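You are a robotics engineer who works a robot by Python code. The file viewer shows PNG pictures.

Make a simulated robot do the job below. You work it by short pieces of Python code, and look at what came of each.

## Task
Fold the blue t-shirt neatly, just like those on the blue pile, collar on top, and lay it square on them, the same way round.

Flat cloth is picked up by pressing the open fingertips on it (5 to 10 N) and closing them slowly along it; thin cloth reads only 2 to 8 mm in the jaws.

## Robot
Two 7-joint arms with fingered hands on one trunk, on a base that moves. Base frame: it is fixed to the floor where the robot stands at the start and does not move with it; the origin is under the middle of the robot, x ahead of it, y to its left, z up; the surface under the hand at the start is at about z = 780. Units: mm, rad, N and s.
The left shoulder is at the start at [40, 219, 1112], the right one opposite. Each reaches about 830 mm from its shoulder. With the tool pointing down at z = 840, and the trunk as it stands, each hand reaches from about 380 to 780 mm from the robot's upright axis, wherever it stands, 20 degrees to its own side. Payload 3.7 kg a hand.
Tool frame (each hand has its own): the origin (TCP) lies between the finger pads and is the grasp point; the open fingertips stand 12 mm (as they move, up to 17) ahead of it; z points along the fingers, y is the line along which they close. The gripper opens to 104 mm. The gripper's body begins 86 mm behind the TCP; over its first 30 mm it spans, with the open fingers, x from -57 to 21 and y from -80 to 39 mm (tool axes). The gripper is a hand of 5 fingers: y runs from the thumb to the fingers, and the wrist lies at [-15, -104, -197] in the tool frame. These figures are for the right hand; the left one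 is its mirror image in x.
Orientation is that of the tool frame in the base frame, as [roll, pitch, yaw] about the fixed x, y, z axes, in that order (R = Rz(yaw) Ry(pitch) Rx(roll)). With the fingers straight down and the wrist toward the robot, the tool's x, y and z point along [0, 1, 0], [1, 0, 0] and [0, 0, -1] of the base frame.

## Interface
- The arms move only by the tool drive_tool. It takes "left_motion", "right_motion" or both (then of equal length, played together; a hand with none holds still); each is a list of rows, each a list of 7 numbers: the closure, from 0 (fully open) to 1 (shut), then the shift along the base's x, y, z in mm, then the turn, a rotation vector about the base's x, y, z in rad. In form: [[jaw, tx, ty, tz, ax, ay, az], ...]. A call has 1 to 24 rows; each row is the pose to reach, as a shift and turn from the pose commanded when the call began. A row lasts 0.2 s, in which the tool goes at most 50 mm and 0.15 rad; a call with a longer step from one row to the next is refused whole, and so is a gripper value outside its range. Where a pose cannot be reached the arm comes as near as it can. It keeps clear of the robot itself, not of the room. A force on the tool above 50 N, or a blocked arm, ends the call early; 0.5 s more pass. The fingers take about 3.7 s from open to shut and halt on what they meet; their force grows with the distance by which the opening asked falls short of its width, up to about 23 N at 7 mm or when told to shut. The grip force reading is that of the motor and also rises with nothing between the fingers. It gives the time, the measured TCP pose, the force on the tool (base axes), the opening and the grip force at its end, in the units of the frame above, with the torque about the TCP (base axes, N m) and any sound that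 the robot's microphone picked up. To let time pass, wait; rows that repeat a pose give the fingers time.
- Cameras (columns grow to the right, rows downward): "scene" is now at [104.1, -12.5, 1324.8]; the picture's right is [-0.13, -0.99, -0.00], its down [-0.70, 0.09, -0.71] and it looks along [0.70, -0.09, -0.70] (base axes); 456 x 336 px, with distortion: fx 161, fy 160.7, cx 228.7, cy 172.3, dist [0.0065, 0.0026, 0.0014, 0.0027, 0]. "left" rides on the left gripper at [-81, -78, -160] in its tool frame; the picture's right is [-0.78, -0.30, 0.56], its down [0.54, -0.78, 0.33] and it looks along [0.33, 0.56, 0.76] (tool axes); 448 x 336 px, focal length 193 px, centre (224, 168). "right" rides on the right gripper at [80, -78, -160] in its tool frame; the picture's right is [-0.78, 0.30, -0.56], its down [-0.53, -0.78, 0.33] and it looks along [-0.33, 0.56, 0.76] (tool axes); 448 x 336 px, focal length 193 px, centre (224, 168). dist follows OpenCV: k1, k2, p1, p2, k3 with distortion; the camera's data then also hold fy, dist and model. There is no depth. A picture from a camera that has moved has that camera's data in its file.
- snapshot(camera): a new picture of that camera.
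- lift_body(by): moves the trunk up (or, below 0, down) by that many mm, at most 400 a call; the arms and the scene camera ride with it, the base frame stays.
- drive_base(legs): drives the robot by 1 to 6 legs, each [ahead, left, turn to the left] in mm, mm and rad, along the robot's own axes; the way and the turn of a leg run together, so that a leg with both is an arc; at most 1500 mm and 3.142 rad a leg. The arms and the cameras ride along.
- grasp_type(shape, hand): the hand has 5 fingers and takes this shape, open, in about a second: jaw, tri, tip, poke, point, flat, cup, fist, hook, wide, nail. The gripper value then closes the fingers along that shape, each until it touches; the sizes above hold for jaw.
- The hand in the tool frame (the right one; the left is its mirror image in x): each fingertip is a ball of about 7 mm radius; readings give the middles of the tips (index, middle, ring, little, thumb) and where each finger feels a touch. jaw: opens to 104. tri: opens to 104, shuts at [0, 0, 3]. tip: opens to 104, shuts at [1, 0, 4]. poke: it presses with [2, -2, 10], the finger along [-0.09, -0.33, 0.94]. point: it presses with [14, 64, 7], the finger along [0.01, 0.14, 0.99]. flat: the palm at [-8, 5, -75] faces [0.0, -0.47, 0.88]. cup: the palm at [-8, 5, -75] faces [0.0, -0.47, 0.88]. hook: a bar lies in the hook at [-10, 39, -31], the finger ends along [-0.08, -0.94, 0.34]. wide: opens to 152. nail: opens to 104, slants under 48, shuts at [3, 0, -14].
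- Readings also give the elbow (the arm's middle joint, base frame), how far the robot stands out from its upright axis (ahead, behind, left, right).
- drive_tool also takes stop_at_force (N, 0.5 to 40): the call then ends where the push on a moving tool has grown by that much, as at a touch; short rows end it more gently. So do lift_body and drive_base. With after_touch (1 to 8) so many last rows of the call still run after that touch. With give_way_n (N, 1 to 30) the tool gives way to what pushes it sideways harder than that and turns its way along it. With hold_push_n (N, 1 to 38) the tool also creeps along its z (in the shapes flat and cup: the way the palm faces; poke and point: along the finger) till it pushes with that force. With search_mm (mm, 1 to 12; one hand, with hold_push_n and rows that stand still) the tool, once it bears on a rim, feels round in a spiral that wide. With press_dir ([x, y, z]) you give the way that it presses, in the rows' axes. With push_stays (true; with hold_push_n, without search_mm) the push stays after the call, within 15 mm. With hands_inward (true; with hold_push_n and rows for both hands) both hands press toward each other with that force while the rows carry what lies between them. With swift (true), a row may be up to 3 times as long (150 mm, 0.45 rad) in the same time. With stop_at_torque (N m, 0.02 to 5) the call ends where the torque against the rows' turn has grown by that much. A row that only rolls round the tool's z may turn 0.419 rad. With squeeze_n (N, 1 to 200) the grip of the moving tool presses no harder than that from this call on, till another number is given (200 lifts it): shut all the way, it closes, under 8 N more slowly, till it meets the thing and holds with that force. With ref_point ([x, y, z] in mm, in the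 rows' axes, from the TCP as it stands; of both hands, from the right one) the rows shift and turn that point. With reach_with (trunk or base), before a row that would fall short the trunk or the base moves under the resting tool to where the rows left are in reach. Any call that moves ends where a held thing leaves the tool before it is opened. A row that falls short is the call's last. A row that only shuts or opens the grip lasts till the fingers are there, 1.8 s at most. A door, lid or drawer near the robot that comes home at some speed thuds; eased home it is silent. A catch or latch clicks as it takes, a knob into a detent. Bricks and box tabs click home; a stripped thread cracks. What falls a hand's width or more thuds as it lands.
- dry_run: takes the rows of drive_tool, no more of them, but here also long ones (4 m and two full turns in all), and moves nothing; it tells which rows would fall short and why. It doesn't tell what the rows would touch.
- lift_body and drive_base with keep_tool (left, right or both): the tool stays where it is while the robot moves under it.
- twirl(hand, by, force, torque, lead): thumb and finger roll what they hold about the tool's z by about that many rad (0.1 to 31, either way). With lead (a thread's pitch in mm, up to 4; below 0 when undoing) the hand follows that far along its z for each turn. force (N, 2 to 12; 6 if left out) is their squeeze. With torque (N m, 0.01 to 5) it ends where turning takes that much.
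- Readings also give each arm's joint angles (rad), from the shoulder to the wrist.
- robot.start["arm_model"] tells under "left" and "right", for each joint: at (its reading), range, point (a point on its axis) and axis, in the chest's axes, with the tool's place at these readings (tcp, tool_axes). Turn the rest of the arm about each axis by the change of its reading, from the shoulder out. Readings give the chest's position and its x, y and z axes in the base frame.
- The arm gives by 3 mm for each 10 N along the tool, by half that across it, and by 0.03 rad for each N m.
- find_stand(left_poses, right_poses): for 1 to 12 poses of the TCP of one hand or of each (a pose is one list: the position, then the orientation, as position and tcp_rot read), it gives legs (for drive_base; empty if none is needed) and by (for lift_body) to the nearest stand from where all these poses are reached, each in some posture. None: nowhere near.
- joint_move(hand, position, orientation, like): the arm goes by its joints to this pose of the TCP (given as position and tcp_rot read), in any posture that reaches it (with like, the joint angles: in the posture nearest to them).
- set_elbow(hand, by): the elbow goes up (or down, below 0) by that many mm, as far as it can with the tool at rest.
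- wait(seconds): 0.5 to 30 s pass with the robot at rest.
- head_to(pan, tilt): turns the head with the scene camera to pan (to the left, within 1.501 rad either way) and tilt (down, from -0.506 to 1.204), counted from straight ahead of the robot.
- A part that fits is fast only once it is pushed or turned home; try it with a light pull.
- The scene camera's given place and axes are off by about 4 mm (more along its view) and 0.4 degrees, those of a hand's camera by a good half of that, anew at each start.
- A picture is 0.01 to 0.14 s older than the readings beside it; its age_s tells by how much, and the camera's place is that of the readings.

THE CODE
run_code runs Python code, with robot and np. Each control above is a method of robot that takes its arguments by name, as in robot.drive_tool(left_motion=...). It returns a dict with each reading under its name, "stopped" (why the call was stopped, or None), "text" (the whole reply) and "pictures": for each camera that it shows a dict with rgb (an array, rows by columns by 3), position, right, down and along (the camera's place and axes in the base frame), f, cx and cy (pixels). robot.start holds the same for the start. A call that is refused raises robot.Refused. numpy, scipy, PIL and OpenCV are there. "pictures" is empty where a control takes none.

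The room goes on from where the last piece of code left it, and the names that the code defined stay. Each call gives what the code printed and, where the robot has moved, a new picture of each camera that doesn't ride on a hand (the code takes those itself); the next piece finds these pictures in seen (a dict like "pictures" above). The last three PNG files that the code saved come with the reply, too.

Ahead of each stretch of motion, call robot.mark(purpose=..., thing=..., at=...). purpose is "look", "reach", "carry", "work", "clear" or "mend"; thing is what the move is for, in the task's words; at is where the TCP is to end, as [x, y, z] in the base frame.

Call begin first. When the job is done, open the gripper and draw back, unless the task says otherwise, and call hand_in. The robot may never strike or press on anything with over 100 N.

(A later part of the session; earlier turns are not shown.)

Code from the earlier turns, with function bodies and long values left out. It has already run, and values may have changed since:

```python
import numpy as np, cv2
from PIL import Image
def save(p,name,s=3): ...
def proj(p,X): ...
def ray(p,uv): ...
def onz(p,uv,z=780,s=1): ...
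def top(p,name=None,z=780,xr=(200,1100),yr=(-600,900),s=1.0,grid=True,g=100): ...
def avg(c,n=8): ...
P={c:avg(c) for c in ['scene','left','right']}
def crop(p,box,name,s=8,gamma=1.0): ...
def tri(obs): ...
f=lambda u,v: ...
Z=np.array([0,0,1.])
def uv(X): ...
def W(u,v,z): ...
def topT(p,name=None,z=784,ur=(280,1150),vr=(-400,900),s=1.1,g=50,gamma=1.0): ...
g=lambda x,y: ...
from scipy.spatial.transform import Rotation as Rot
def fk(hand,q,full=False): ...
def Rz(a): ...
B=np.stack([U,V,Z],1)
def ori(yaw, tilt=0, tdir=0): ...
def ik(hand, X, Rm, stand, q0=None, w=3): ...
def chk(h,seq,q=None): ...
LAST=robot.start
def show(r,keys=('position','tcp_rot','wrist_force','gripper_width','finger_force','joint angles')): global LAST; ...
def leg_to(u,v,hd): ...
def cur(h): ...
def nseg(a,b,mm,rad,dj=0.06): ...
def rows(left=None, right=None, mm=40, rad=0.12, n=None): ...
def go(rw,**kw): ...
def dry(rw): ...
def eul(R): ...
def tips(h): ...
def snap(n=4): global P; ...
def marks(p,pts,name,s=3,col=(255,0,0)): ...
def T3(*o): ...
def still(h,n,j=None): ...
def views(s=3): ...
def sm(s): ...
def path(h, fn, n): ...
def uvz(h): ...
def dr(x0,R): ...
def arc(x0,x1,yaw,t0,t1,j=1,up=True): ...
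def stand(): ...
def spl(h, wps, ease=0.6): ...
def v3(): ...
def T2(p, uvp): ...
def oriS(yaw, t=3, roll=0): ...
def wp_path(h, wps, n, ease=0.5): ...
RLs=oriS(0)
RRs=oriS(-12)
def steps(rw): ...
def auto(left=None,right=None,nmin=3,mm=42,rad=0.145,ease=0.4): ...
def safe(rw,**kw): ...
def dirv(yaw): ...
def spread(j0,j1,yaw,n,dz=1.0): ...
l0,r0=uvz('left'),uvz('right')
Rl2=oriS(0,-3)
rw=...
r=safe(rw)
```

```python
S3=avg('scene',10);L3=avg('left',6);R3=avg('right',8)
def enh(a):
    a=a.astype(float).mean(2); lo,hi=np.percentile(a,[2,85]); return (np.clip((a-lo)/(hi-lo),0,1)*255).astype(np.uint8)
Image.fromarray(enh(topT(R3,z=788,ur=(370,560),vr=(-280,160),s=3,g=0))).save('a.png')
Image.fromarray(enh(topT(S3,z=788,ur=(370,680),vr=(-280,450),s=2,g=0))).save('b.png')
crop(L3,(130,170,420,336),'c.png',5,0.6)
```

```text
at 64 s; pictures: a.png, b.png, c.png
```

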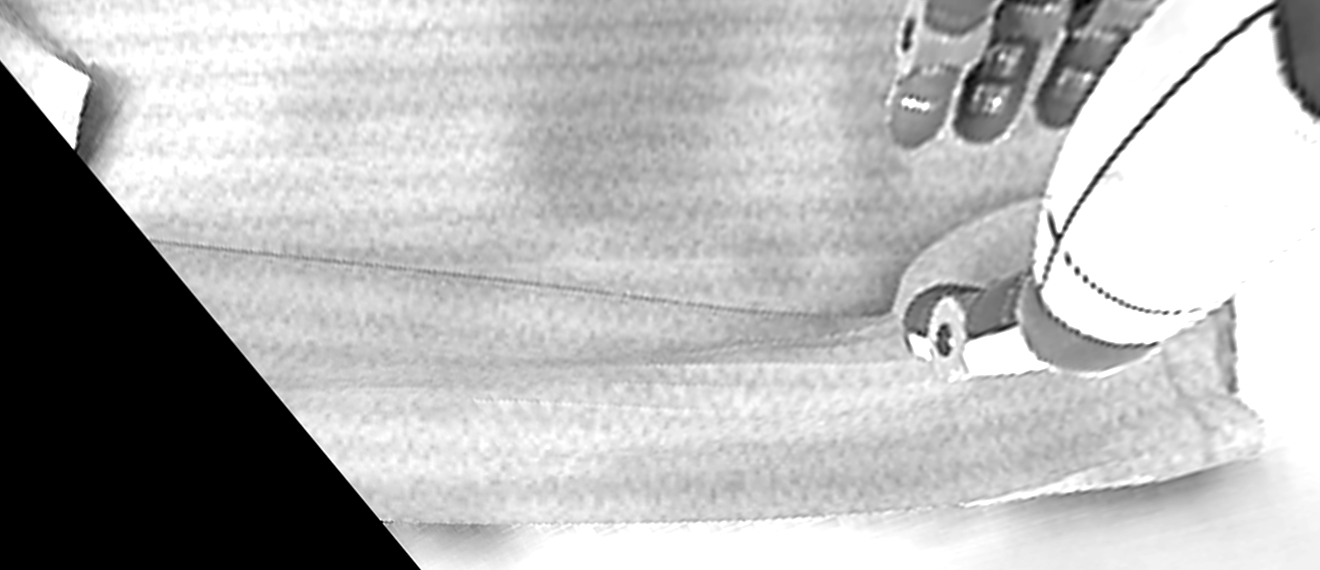

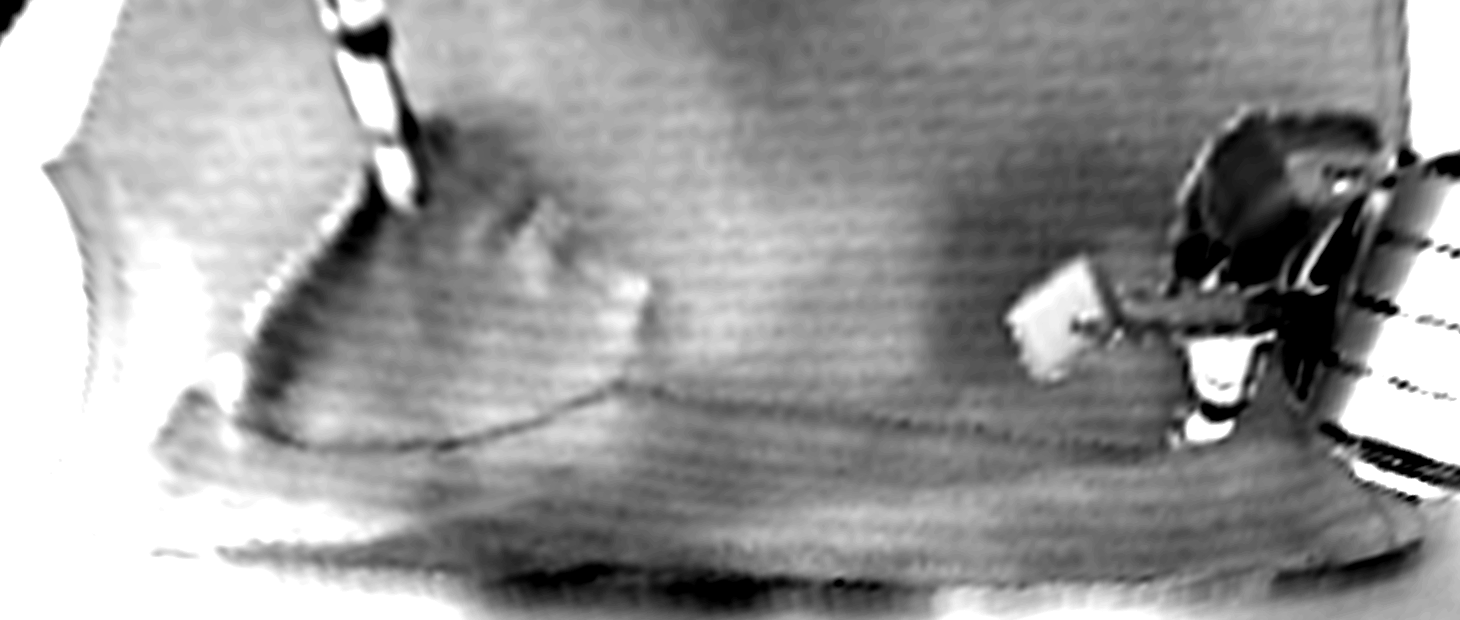

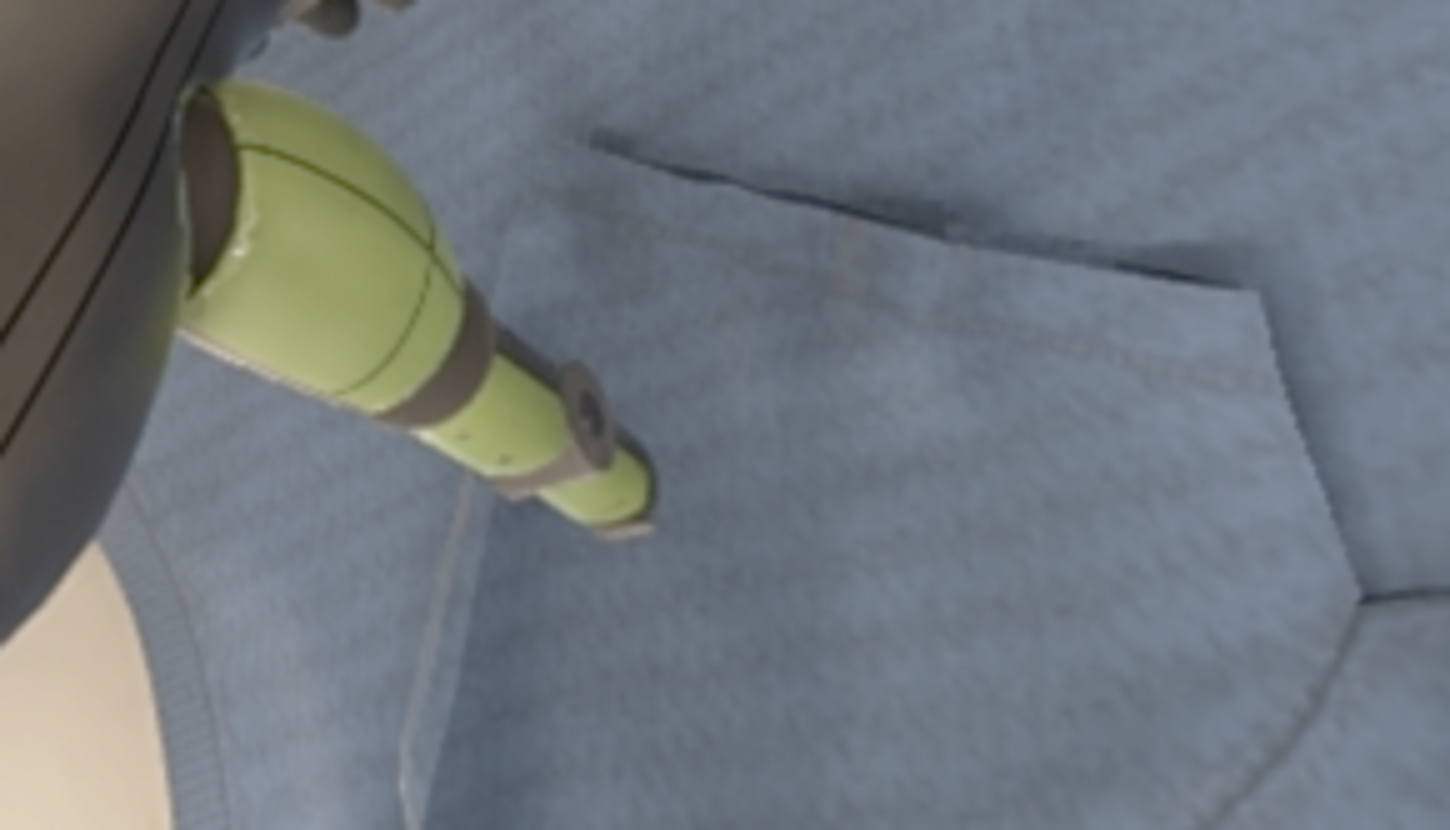

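```python
Rl3=oriS(42);Rr3=oriS(0)
pl=np.array([495,264,0.]);pr=np.array([417,-88,0.])
rw=auto(left=[(0.3,(560,238,845),oriS(14,-1)),(0.6,(520,252,838),oriS(30,2)),(0.84,pl+[0,0,815],Rl3),(0.84,pl+[0,0,797],Rl3)],
        right=[(0.72,(435,-105,850),Rr3),(0.84,(420,-92,835),Rr3),(0.84,pr+[-2,0,815],Rr3),(0.84,pr+[0,0,797],Rr3)],nmin=18)
robot.mark(purpose='mend',thing='blue t-shirt (smooth the near flap)',at=W(495,264,795).tolist())
r=safe(rw)
r=go({'left_motion':still('left',4),'right_motion':still('right',4)},hold_push_n=4,press_dir=[0,0,-1])
def spread(j0,j1,yaw,n,dz=0.3,extra=3):
    d=B@dirv(yaw); L=(j0-j1)*52+extra
    return [[float(j0+(j1-j0)*(i+1)/n),*map(float,(d*L+Z*dz)*(i+1)/n),0,0,0] for i in range(n)]
r=go({'left_motion':spread(0.84,0.08,42,16),'right_motion':spread(0.84,0.08,0,16)})
v3()
```

```text
t 67.8 stopped None
  left uvz [494.7 264.1 796.5] tcp_rot=[3.097, 0.002, 2.002] wrist_force=[0.3, -0.2, 0.1] gripper_width=17.2 finger_force=0.1 joint angles=[0.895, 0.89, -1.194, 2.086, 0.452, -1.777, 1.745]
  right uvz [416.9 -87.7 797.2] tcp_rot=[3.091, -0.001, 1.274] wrist_force=[0.1, 0.2, 1.6] gripper_width=16.1 finger_force=0.1 joint angles=[0.899, 0.639, -1.395, 2.328, 0.307, -1.716, 1.47]
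  base uv [37.9 -5.7] hd 0.2 chest z 1111.1
  >> ["left joints allow a turn about the tool's z of: [4.538, -1.222]", "right joints allow a turn about the tool's z of: [0.349, -4.538]"]
t 69.1 stopped None
  left uvz [495.3 263.6 794.2] tcp_rot=[3.096, 0.003, 2.004] wrist_force=[0.3, 0.3, 4.7] gripper_width=17.0 finger_force=0.0 joint angles=[0.89, 0.887, -1.196, 2.08, 0.445, -1.772, 1.747]
  right uvz [416.4 -87.8 795.3] tcp_rot=[3.091, -0.001, 1.274] wrist_force=[0.1, 0.7, 1.9] gripper_width=15.6 finger_force=0.0 joint angles=[0.894, 0.641, -1.398, 2.327, 0.302, -1.712, 1.47]
  base uv [37.9 -5.7] hd 0.2 chest z 1111.1
  >> ["left joints allow a turn about the tool's z of: [4.538, -1.222]", "right joints allow a turn about the tool's z of: [0.349, -4.538]"]
t 72.7 stopped None
  left uvz [526.6 291.9 793. ] tcp_rot=[3.1, 0.003, 2.002] wrist_force=[-0.3, -0.6, 1.6] gripper_width=91.3 finger_force=0.0 joint angles=[0.908, 0.913, -1.164, 1.962, 0.473, -1.66, 1.656]
  right uvz [459.4 -87.5 795. ] tcp_rot=[3.093, -0.002, 1.272] wrist_force=[-0.2, -0.2, 0.6] gripper_width=92.2 finger_force=0.0 joint angles=[0.929, 0.628, -1.349, 2.194, 0.36, -1.618, 1.396]
  base uv [37.9 -5.7] hd 0.1 chest z 1111.0
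  >> ["left joints allow a turn about the tool's z of: [4.189, -1.396]", "right joints allow a turn about the tool's z of: [0.524, -4.363]"]
at 73 s; pictures: scene, c.png, left.png, right.png
```

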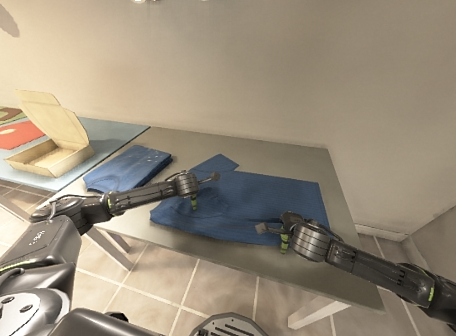

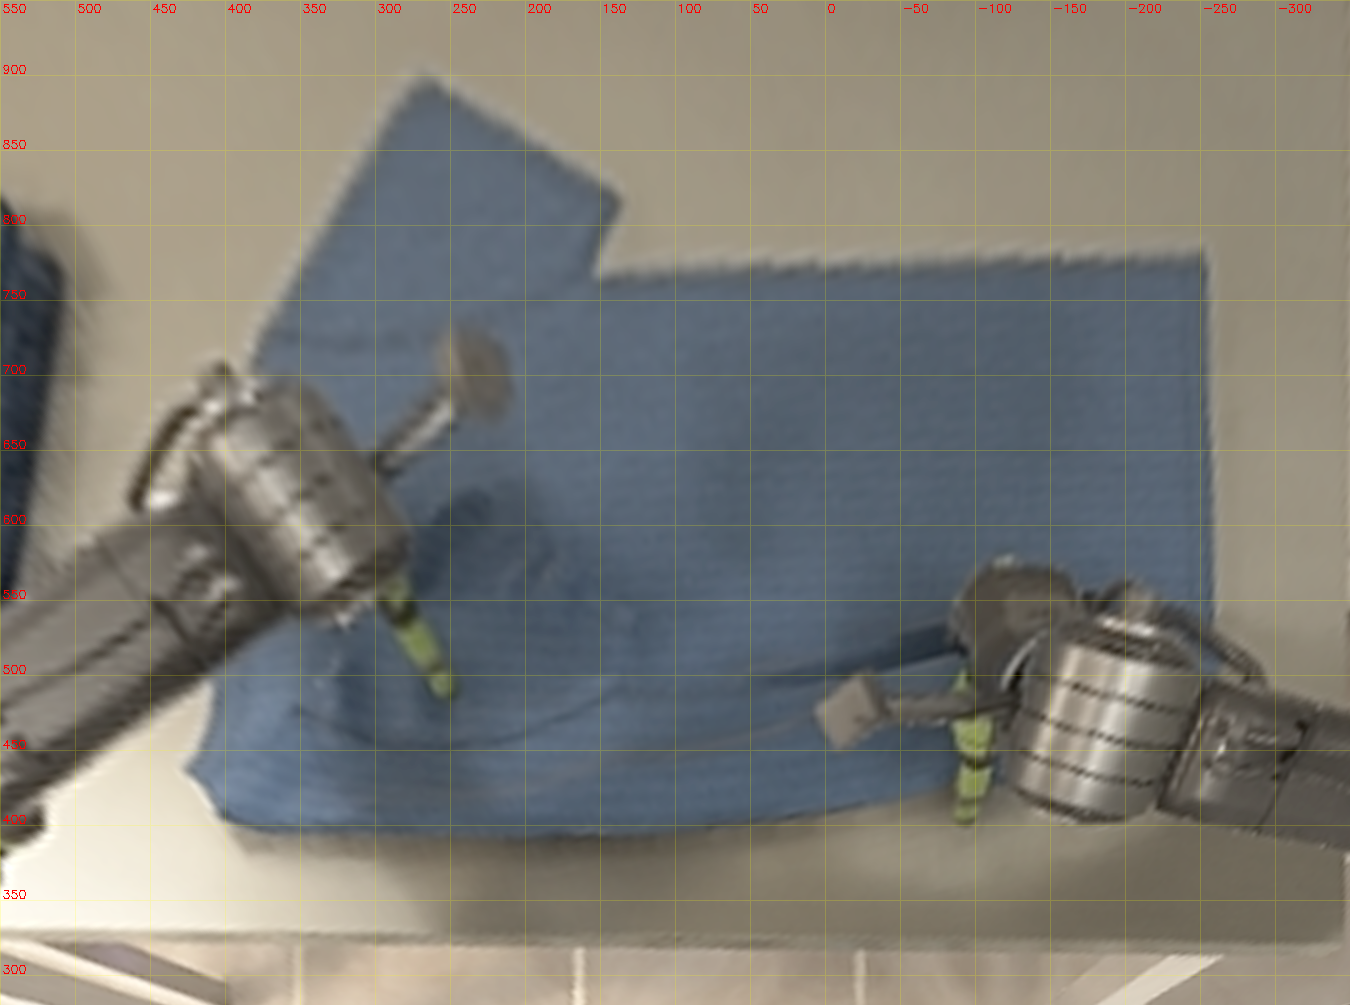

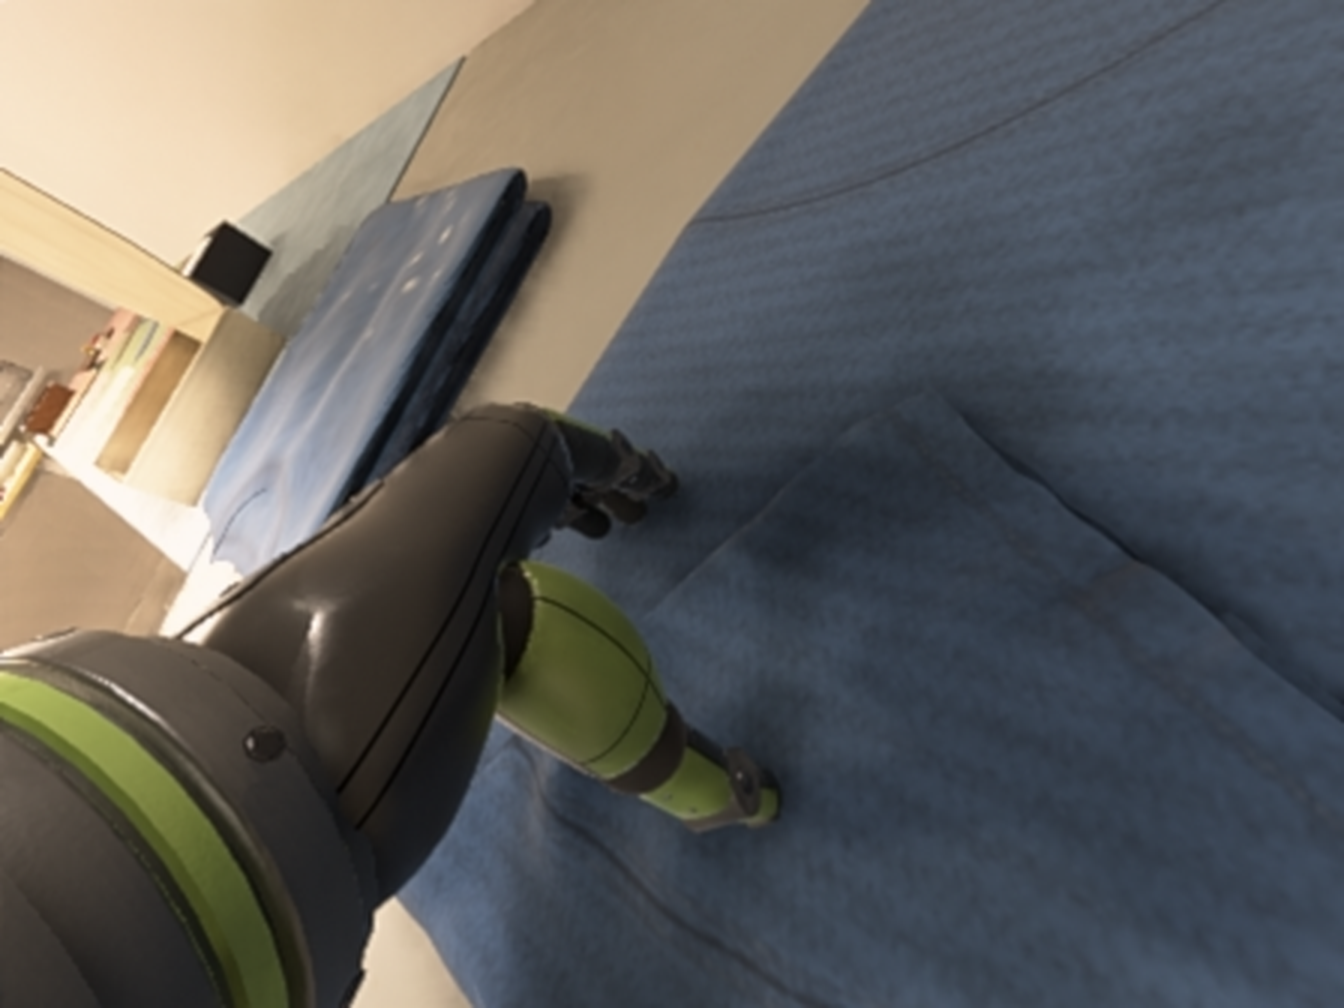

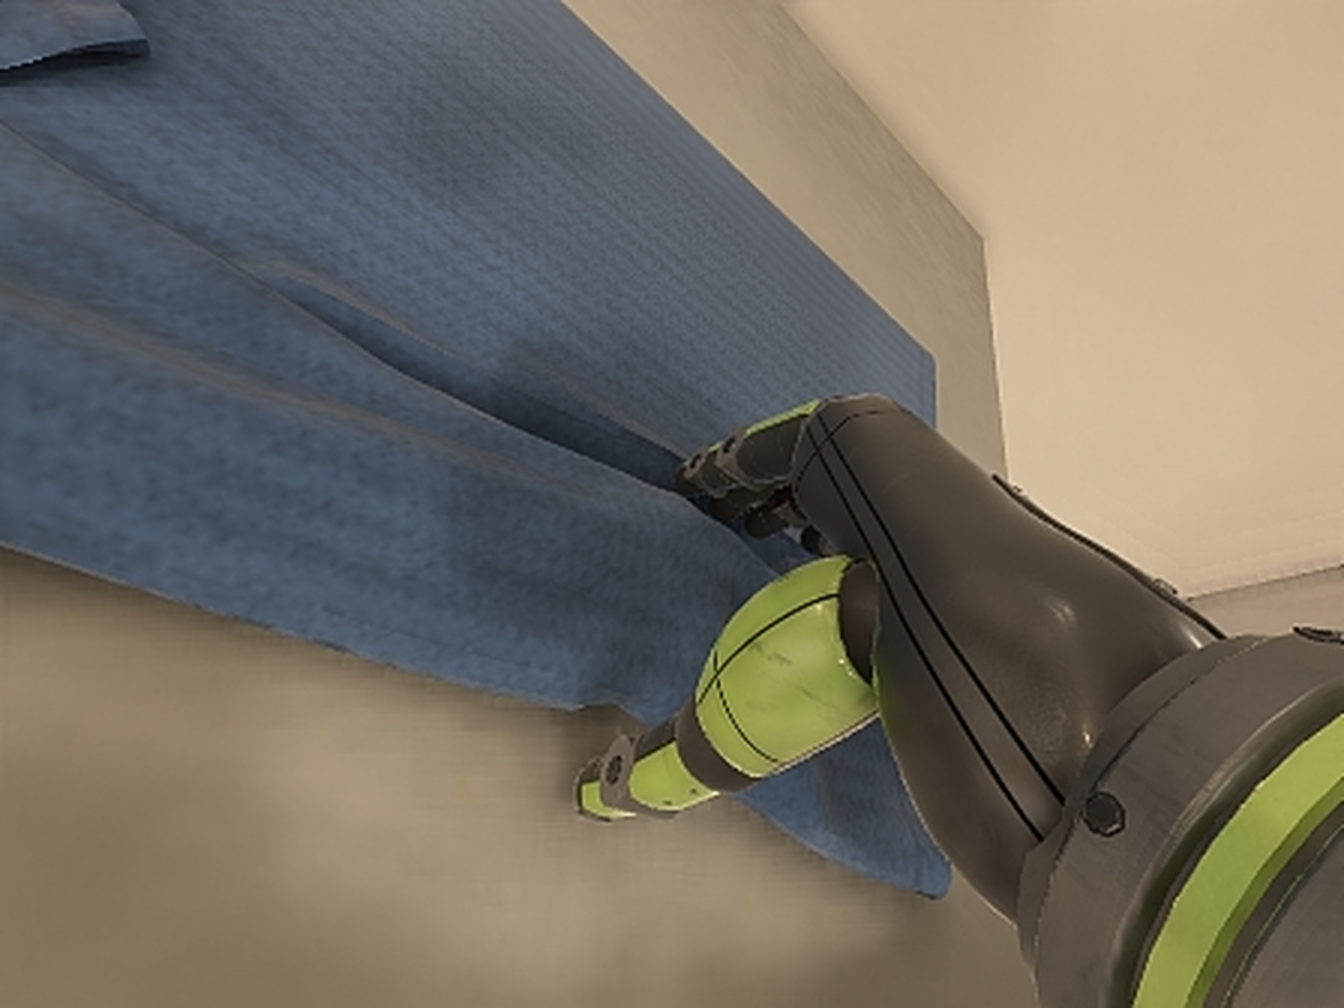

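```python
l0,r0=uvz('left'),uvz('right')
Rr4=oriS(0,10)
rw=auto(left=[(0.08,l0+[2,0,15],Rl3),(0.25,l0+[30,-10,55],oriS(20,2)),(0.45,l0+[85,-25,90],ori(-5))],
        right=[(0.08,r0+[0,0,18],oriS(0,5)),(0.08,r0+[25,-3,42],oriS(0,8)),(0.08,(505,-95,828),Rr4)],nmin=10)
robot.mark(purpose='mend',thing='blue t-shirt (draw the near fold back)',at=W(505,-95,805).tolist())
r=safe(rw);v3()
print([uv(t) for t in tips('right')])
```

```text
t 76.0 stopped None
  left uvz [612.1 267.1 883. ] tcp_rot=[3.131, -0.002, 1.18] wrist_force=[-0.1, -0.6, -0.2] gripper_width=56.4 finger_force=0.0 joint angles=[1.162, 0.93, -1.105, 1.7, 0.962, -1.19, 0.649]
  right uvz [505.6 -95.4 827.7] tcp_rot=[2.96, 0.002, 1.267] wrist_force=[-0.1, -0.4, 0.0] gripper_width=92.5 finger_force=0.1 joint angles=[0.991, 0.644, -1.328, 2.157, 0.304, -1.564, 1.367]
  base uv [37.9 -5.7] hd 0.2 chest z 1111.4
  >> ["left joints allow a turn about the tool's z of: [1.92, -2.618]", "right joints allow a turn about the tool's z of: [0.524, -4.363]"]
[array([560.8, -89.9, 833.8]), array([ 560.4, -107.1,  832.8]), array([ 560. , -123.8,  837.1]), array([ 552.6, -138. ,  853.2]), array([451.4, -97.1, 815.7])]
at 76 s; pictures: scene, c.png, left.png, right.png
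```

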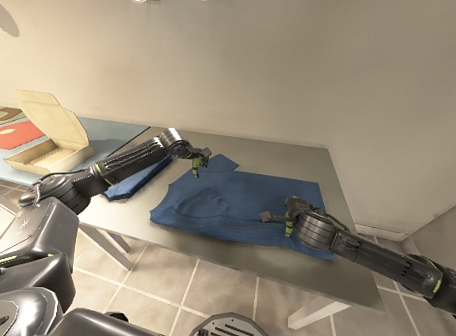

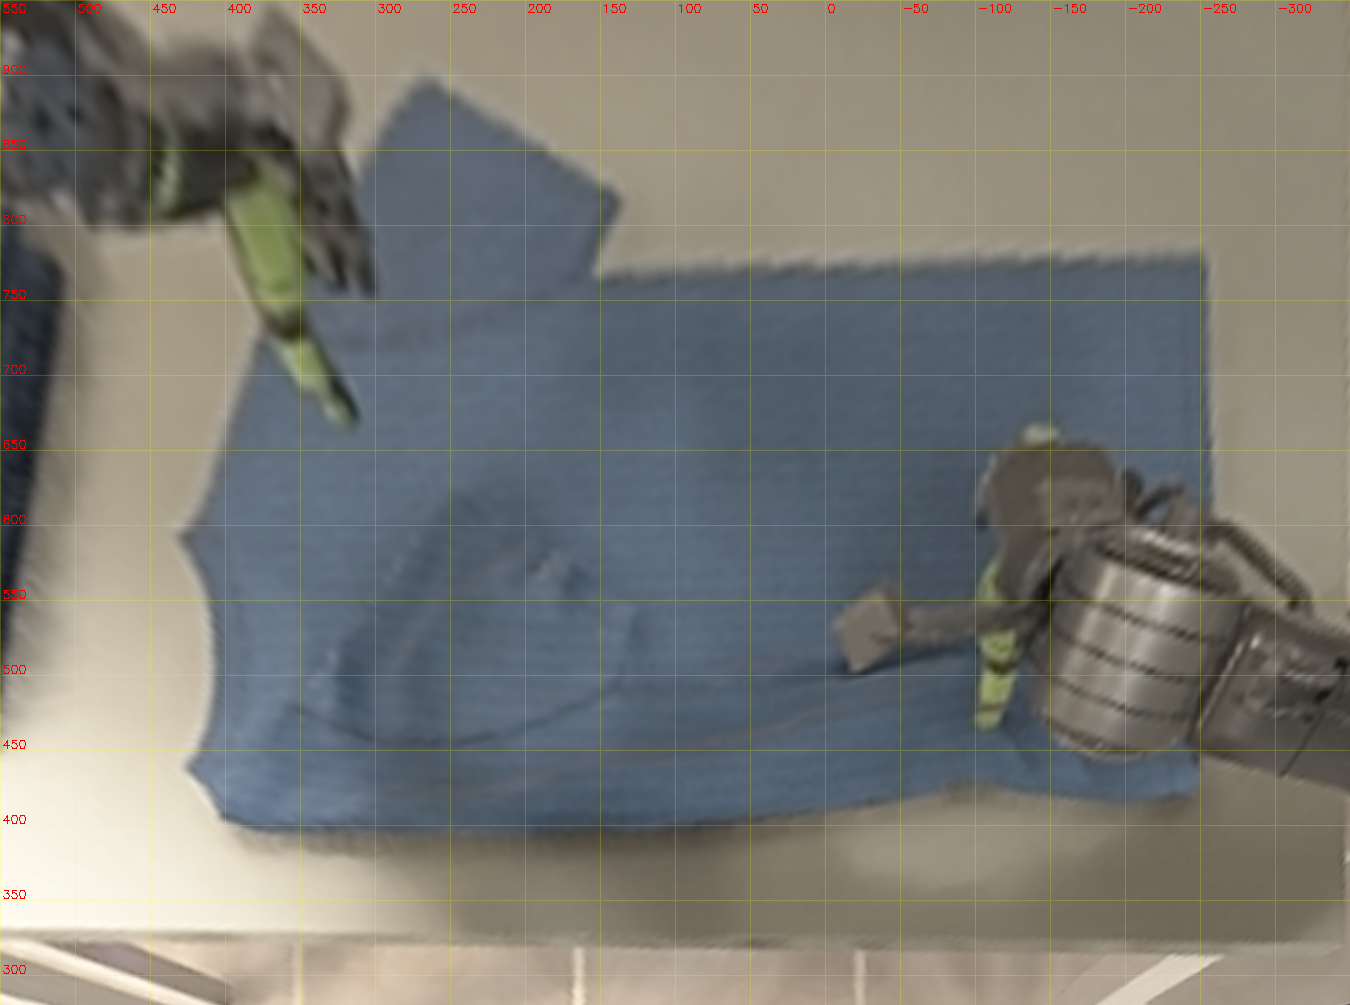

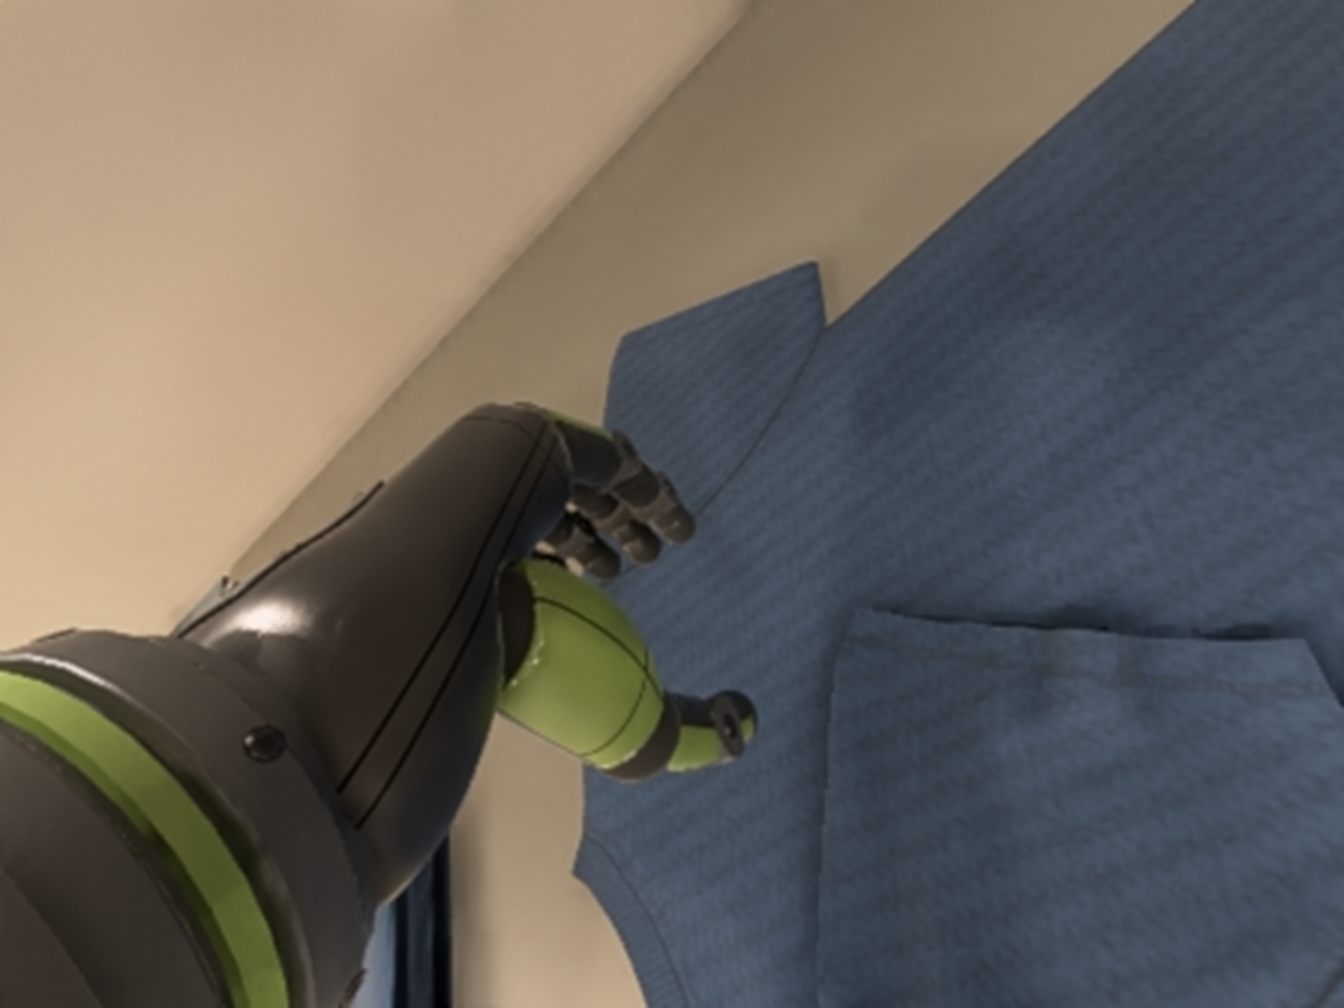

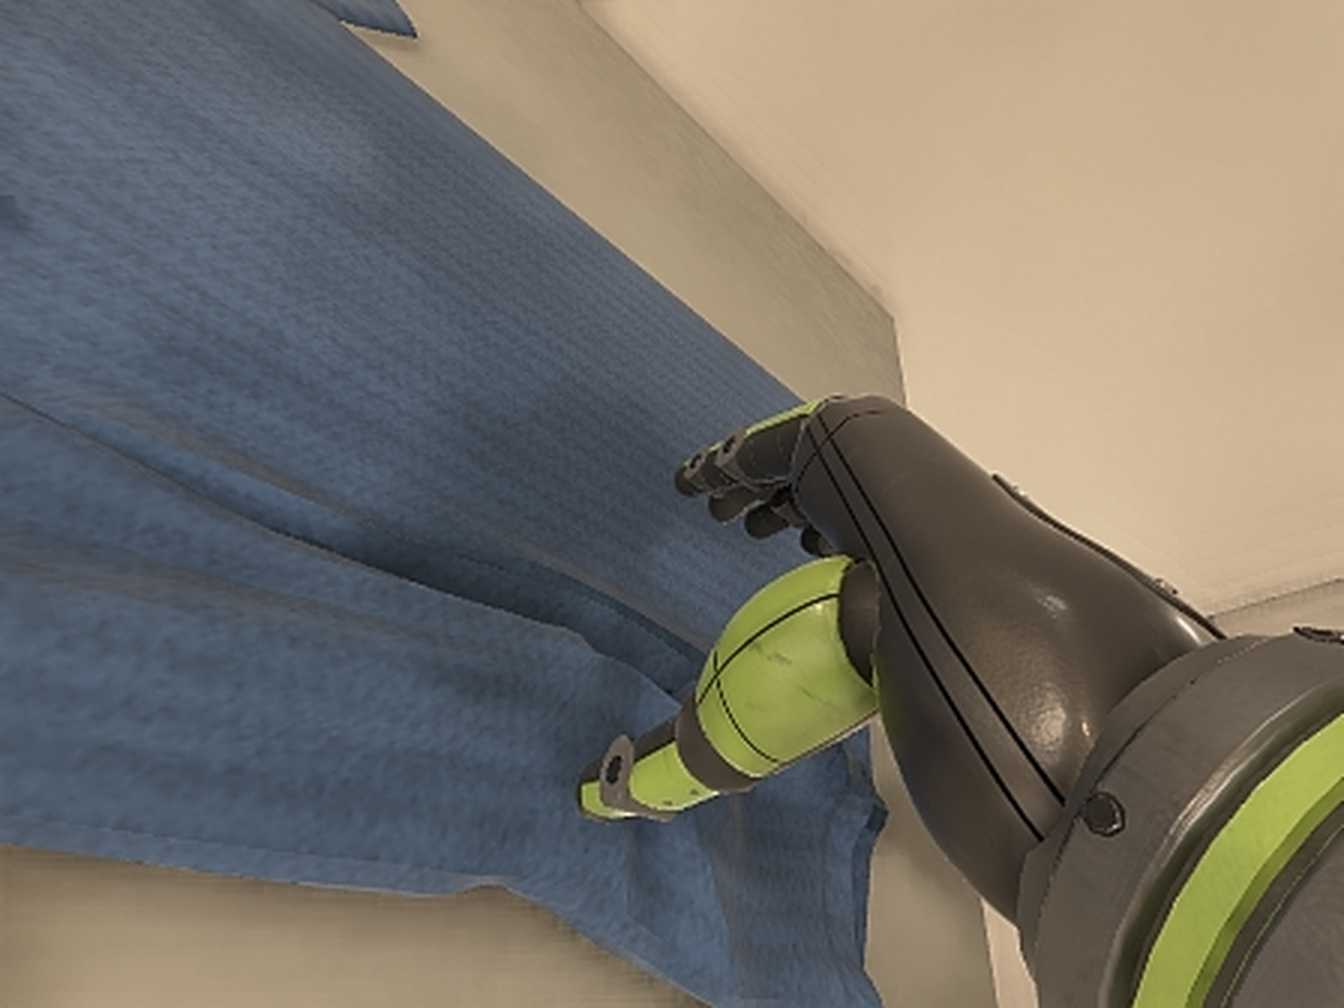

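```python
r0=uvz('right')
r=go(auto(right=[(0.08,r0+[-3,-6,-22],Rr4)],nmin=3))
r=go({'right_motion':still('right',3)},hold_push_n=4,press_dir=[0,0,-1])
n=7
r=go({'right_motion':[[0.08,*map(float,W(-34,-5,0)*sm((i+1)/n)),0,0,0] for i in range(n)]},hold_push_n=4,press_dir=[0,0,-1])
v3()
```

```text
t 77.0 stopped None
  left uvz [612.1 267.3 882.5] tcp_rot=[3.131, -0.001, 1.183] wrist_force=[-0.1, -0.3, -0.4] gripper_width=57.5 finger_force=0.1 joint angles=[1.162, 0.929, -1.105, 1.7, 0.958, -1.19, 0.653]
  right uvz [ 502.5 -101.   805.7] tcp_rot=[2.971, 0.0, 1.272] wrist_force=[0.0, -0.2, 0.2] gripper_width=92.5 finger_force=0.1 joint angles=[0.946, 0.667, -1.346, 2.14, 0.264, -1.51, 1.372]
  base uv [37.9 -5.7] hd 0.2 chest z 1111.3
  >> ["right joints allow a turn about the tool's z of: [0.698, -4.363]"]
t 78.1 stopped None
  left uvz [612.2 267.5 882.6] tcp_rot=[3.131, -0.001, 1.183] wrist_force=[-0.3, -0.4, -0.4] gripper_width=57.5 finger_force=0.0 joint angles=[1.162, 0.929, -1.105, 1.7, 0.958, -1.19, 0.653]
  right uvz [ 501.9 -100.9  801.5] tcp_rot=[2.971, 0.0, 1.272] wrist_force=[0.1, -0.5, 1.6] gripper_width=92.2 finger_force=0.1 joint angles=[0.937, 0.667, -1.349, 2.135, 0.255, -1.501, 1.374]
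  base uv [37.9 -5.7] hd 0.2 chest z 1111.4
  >> ["right joints allow a turn about the tool's z of: [0.698, -4.363]"]
t 80.0 stopped None
  left uvz [612.1 267.6 882.5] tcp_rot=[3.131, -0.001, 1.183] wrist_force=[-0.2, -0.3, 0.1] gripper_width=57.5 finger_force=0.0 joint angles=[1.162, 0.929, -1.107, 1.698, 0.958, -1.19, 0.651]
  right uvz [ 468.3 -105.8  801.2] tcp_rot=[2.974, -0.002, 1.272] wrist_force=[1.1, -0.6, 4.1] gripper_width=90.6 finger_force=0.0 joint angles=[0.892, 0.702, -1.36, 2.248, 0.211, -1.566, 1.408]
  base uv [37.9 -5.7] hd 0.2 chest z 1111.4
  >> ["right joints allow a turn about the tool's z of: [0.524, -4.538]"]
at 80 s; pictures: scene, c.png, left.png, right.png
```

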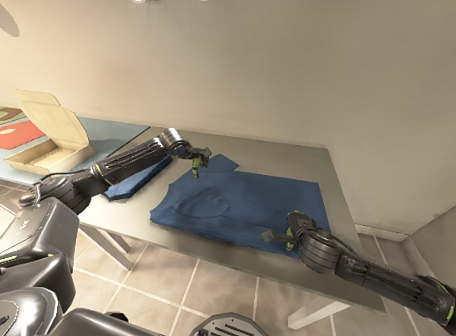

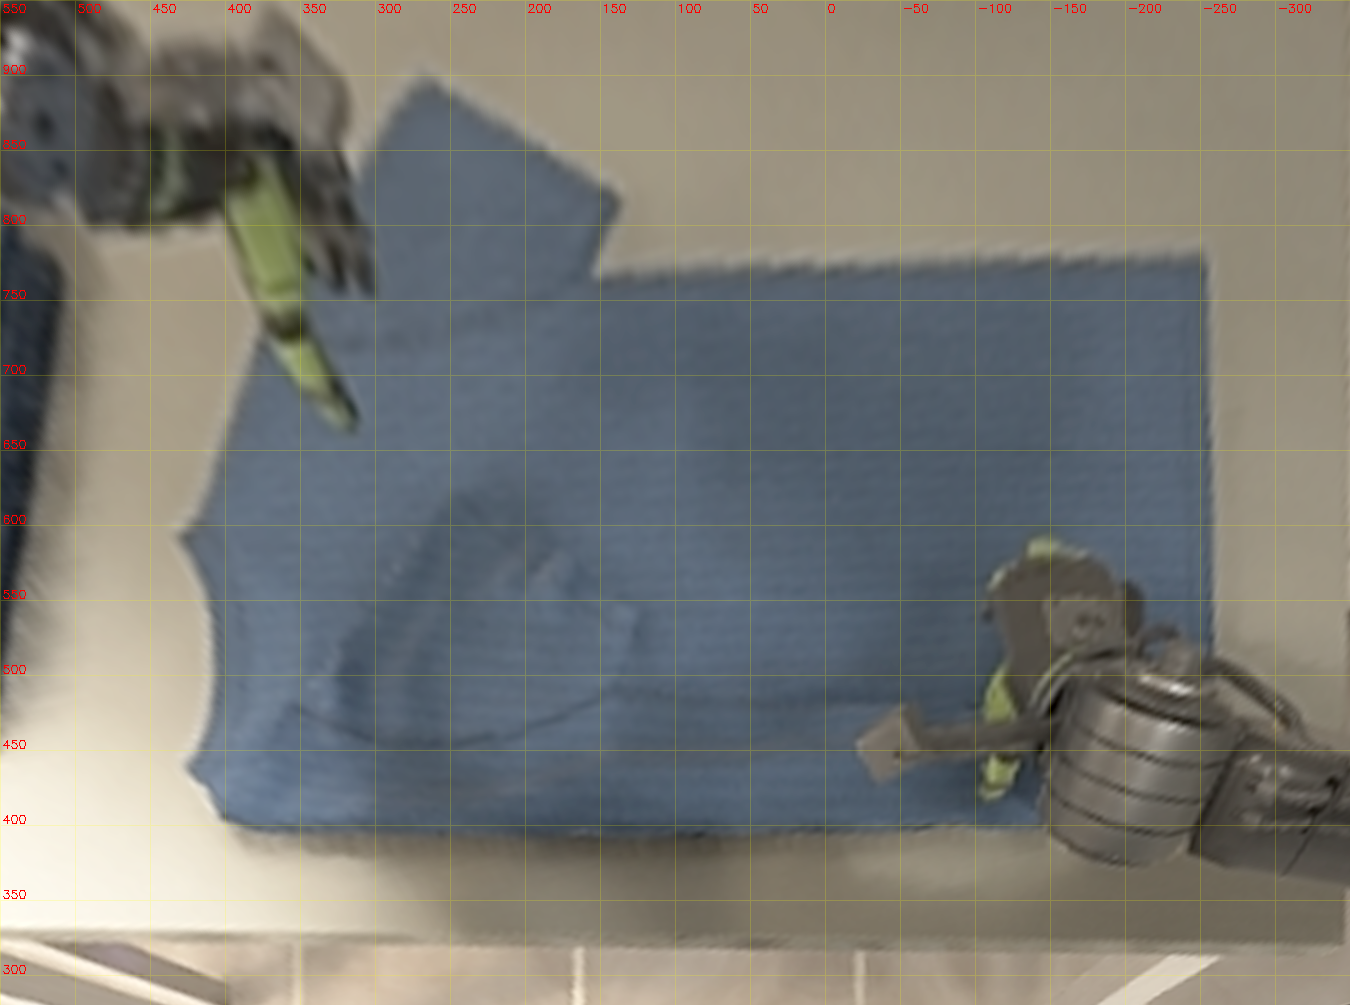

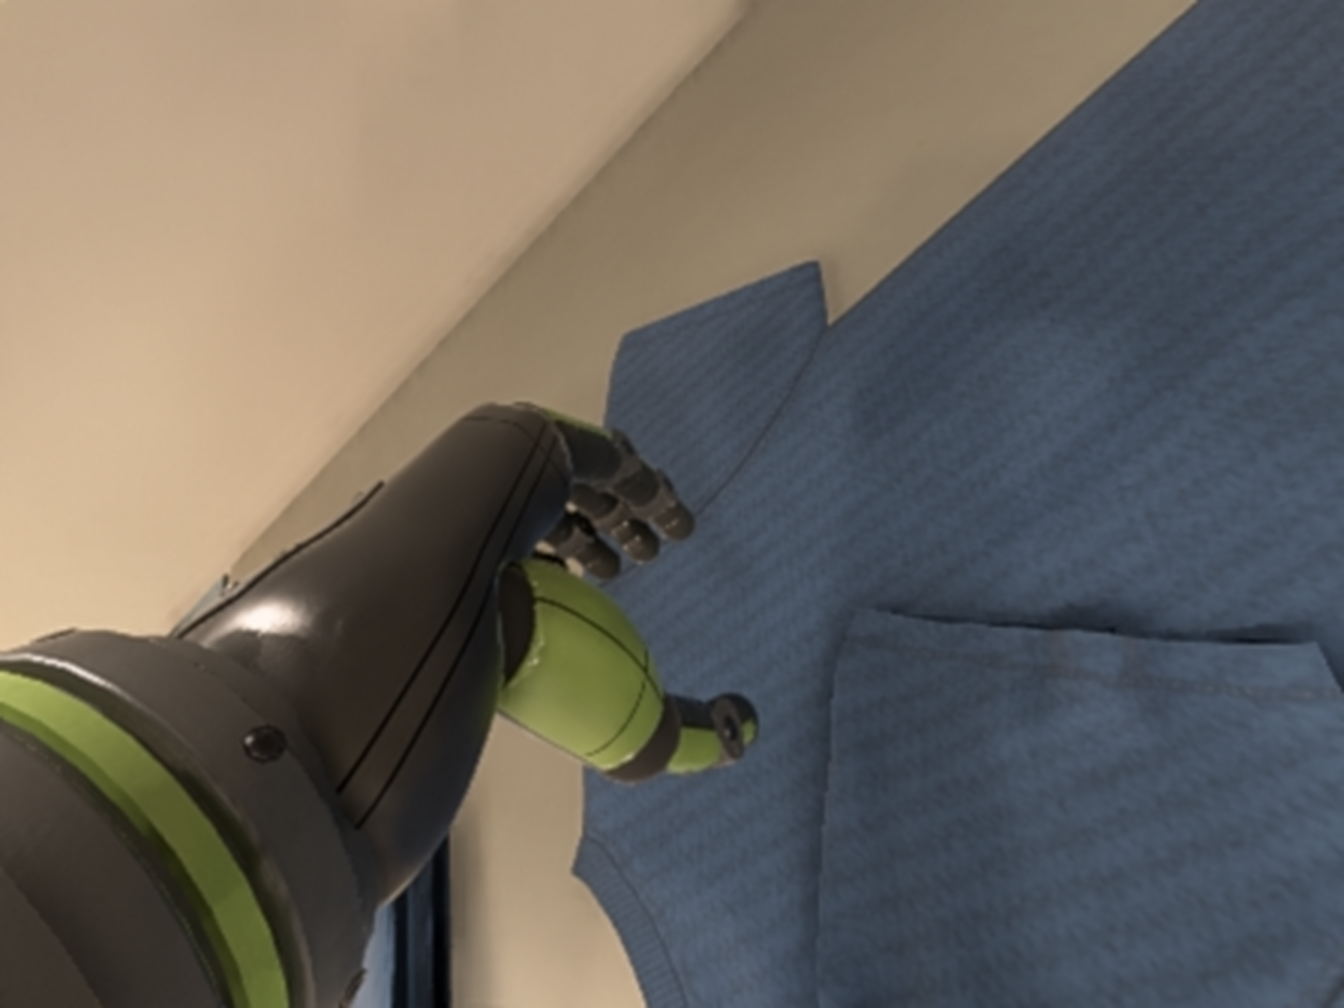

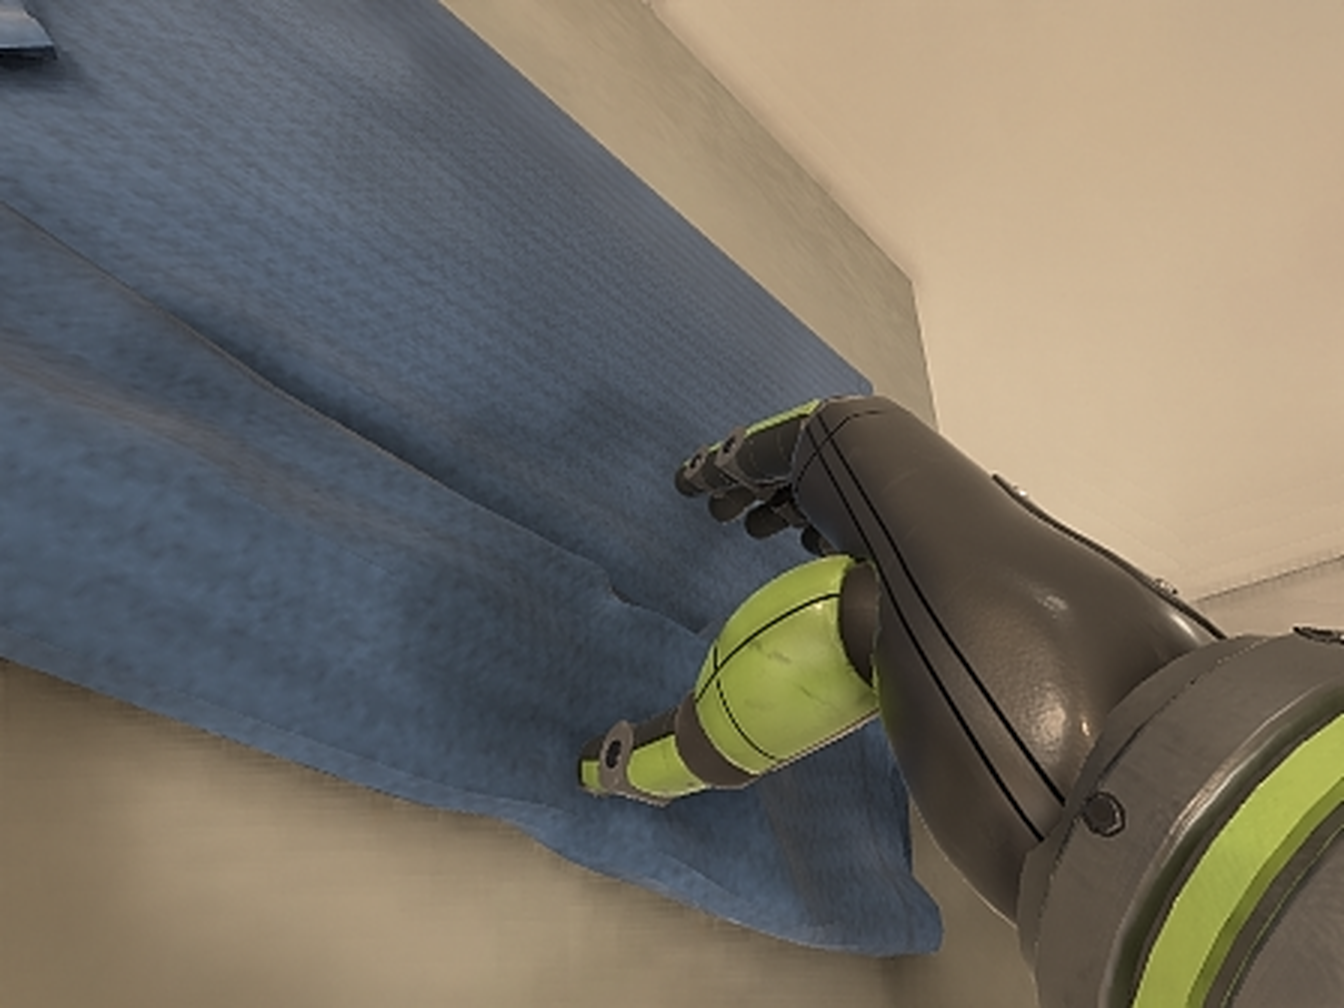

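```python
st1=(175,-5,0,1112);st2=(-15,-5,0,1112)
chk('left',[((865,262,795),ori(0),st1),((662,262,935),ori(0,28),st1),((662,262,935),ori(0,28),st2),((482,262,828),ori(0,50),st2),((440,262,838),ori(0,40),st2)],LAST['left_joint angles'])
chk('right',[((752,-232,795),ori(0),st1),((668,-232,842),ori(0,25),st1),((668,-232,842),ori(0,25),st2),((616,-232,822),ori(0,48),st2)],LAST['right_joint angles'])
r0=uvz('right')
rw=auto(left=[(0.55,(650,266,875),ori(-3)),(0.65,(695,264,858),ori(-1)),(0.71,(726,262,845),ori(0))],
        right=[(0.1,r0+[3,0,30],oriS(0,8)),(0.4,(540,-170,855),oriS(0,3)),(0.71,(614,-230,845),ori(0))],nmin=12)
robot.mark(purpose='reach',thing='blue t-shirt (far sleeve and far hem corner)',at=W(863,262,845).tolist())
r=safe(rw)
r=robot.drive_base(legs=[leg_to(175,-5,0)]);show(r)
snap()
for h in ('left','right'):
    T=tips(h); G=T.copy();G[:,2]=781
    print(h,[uv(t) for t in T])
    marks(P[h],list(G[[0,1,2,4]]),h+'.png')
topT(P['scene'],'c.png',z=781,ur=(280,950),vr=(-350,550),s=1.5,gamma=0.75)
```

```text
left (865, 262, 795) (175, -5, 0, 1112) err 0.0 [ 1.18  0.52 -1.16  0.92  0.93 -0.93  0.43] [ 304.  362. -100.]
left (662, 262, 935) (175, -5, 0, 1112) err 0.0 [ 0.87  1.27 -1.01  2.34  0.31 -1.09  1.26] [129. 518. -63.]
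left (662, 262, 935) (-15, -5, 0, 1112) err 0.0 [ 1.12  0.82 -1.08  1.56  0.47 -0.86  0.9 ] [248. 441. -90.]
left (482, 262, 828) (-15, -5, 0, 1112) err 0.0 [ 0.51  1.14 -1.23  2.08 -0.86 -1.01  1.94] [ 117.  501. -127.]
left (440, 262, 838) (-15, -5, 0, 1112) err 0.0 [ 0.54  1.27 -1.25  2.29 -0.57 -1.03  1.78] [102. 517. -93.]
right (752, -232, 795) (175, -5, 0, 1112) err 0.0 [ 1.03  0.78 -1.19  1.61  0.73 -1.12  0.86] [ 246. -429. -114.]
right (668, -232, 842) (175, -5, 0, 1112) err 0.0 [ 0.72  1.07 -1.11  2.21  0.05 -1.11  1.33] [ 156. -488. -119.]
right (668, -232, 842) (-15, -5, 0, 1112) err 0.0 [ 1.03  0.69 -1.16  1.43  0.3  -0.79  1.03] [ 262. -406. -124.]
right (616, -232, 822) (-15, -5, 0, 1112) err 0.0 [ 0.66  0.77 -1.06  1.64 -0.65 -0.75  1.68] [ 192. -426. -183.]
t 83.2 stopped None
  left uvz [725.8 261.6 845.2] tcp_rot=[3.14, 0.0, 1.273] wrist_force=[0.3, -0.3, 0.2] gripper_width=31.1 finger_force=0.0 joint angles=[1.232, 0.574, -1.119, 1.063, 0.916, -1.061, 0.471]
  right uvz [ 614.3 -231.   843.1] tcp_rot=[3.133, -0.003, 1.276] wrist_force=[-0.2, -0.3, 0.0] gripper_width=31.5 finger_force=0.1 joint angles=[1.1, 0.826, -1.138, 1.703, 0.791, -1.222, 0.85]
  base uv [37.9 -5.7] hd 0.2 chest z 1110.7
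  >> ["left joints allow a turn about the tool's z of: [0.873, -1.222]", "right joints allow a turn about the tool's z of: [2.443, -2.094]"]
t 85.3 stopped None
  left uvz [865.2 258.2 845.3] tcp_rot=[-3.14, 0.0, 1.269] wrist_force=[-0.1, -0.6, 0.2] gripper_width=31.1 finger_force=0.1 joint angles=[1.234, 0.572, -1.119, 1.059, 0.918, -1.063, 0.469]
  right uvz [ 751.  -233.4  842.8] tcp_rot=[3.133, -0.004, 1.27] wrist_force=[-0.2, 0.2, 0.2] gripper_width=29.4 finger_force=0.0 joint angles=[1.098, 0.827, -1.14, 1.705, 0.791, -1.222, 0.85]
  base uv [180.2   2. ] hd -0.3 chest z 1110.6
left [array([887.2, 251.9, 840.9]), array([888.4, 268.9, 841. ]), array([888.8, 285.2, 844.9]), array([890.2, 301.2, 856.8]), array([842.3, 258. , 842.8])]
right [array([ 773.4, -227.2,  838.5]), array([ 772.3, -244.3,  838.8]), array([ 773.6, -261.7,  842.1]), array([ 776.2, -276.1,  854.2]), array([ 728.2, -233.5,  839.6])]
at 85 s; pictures: scene, left.png, right.png, c.png
```

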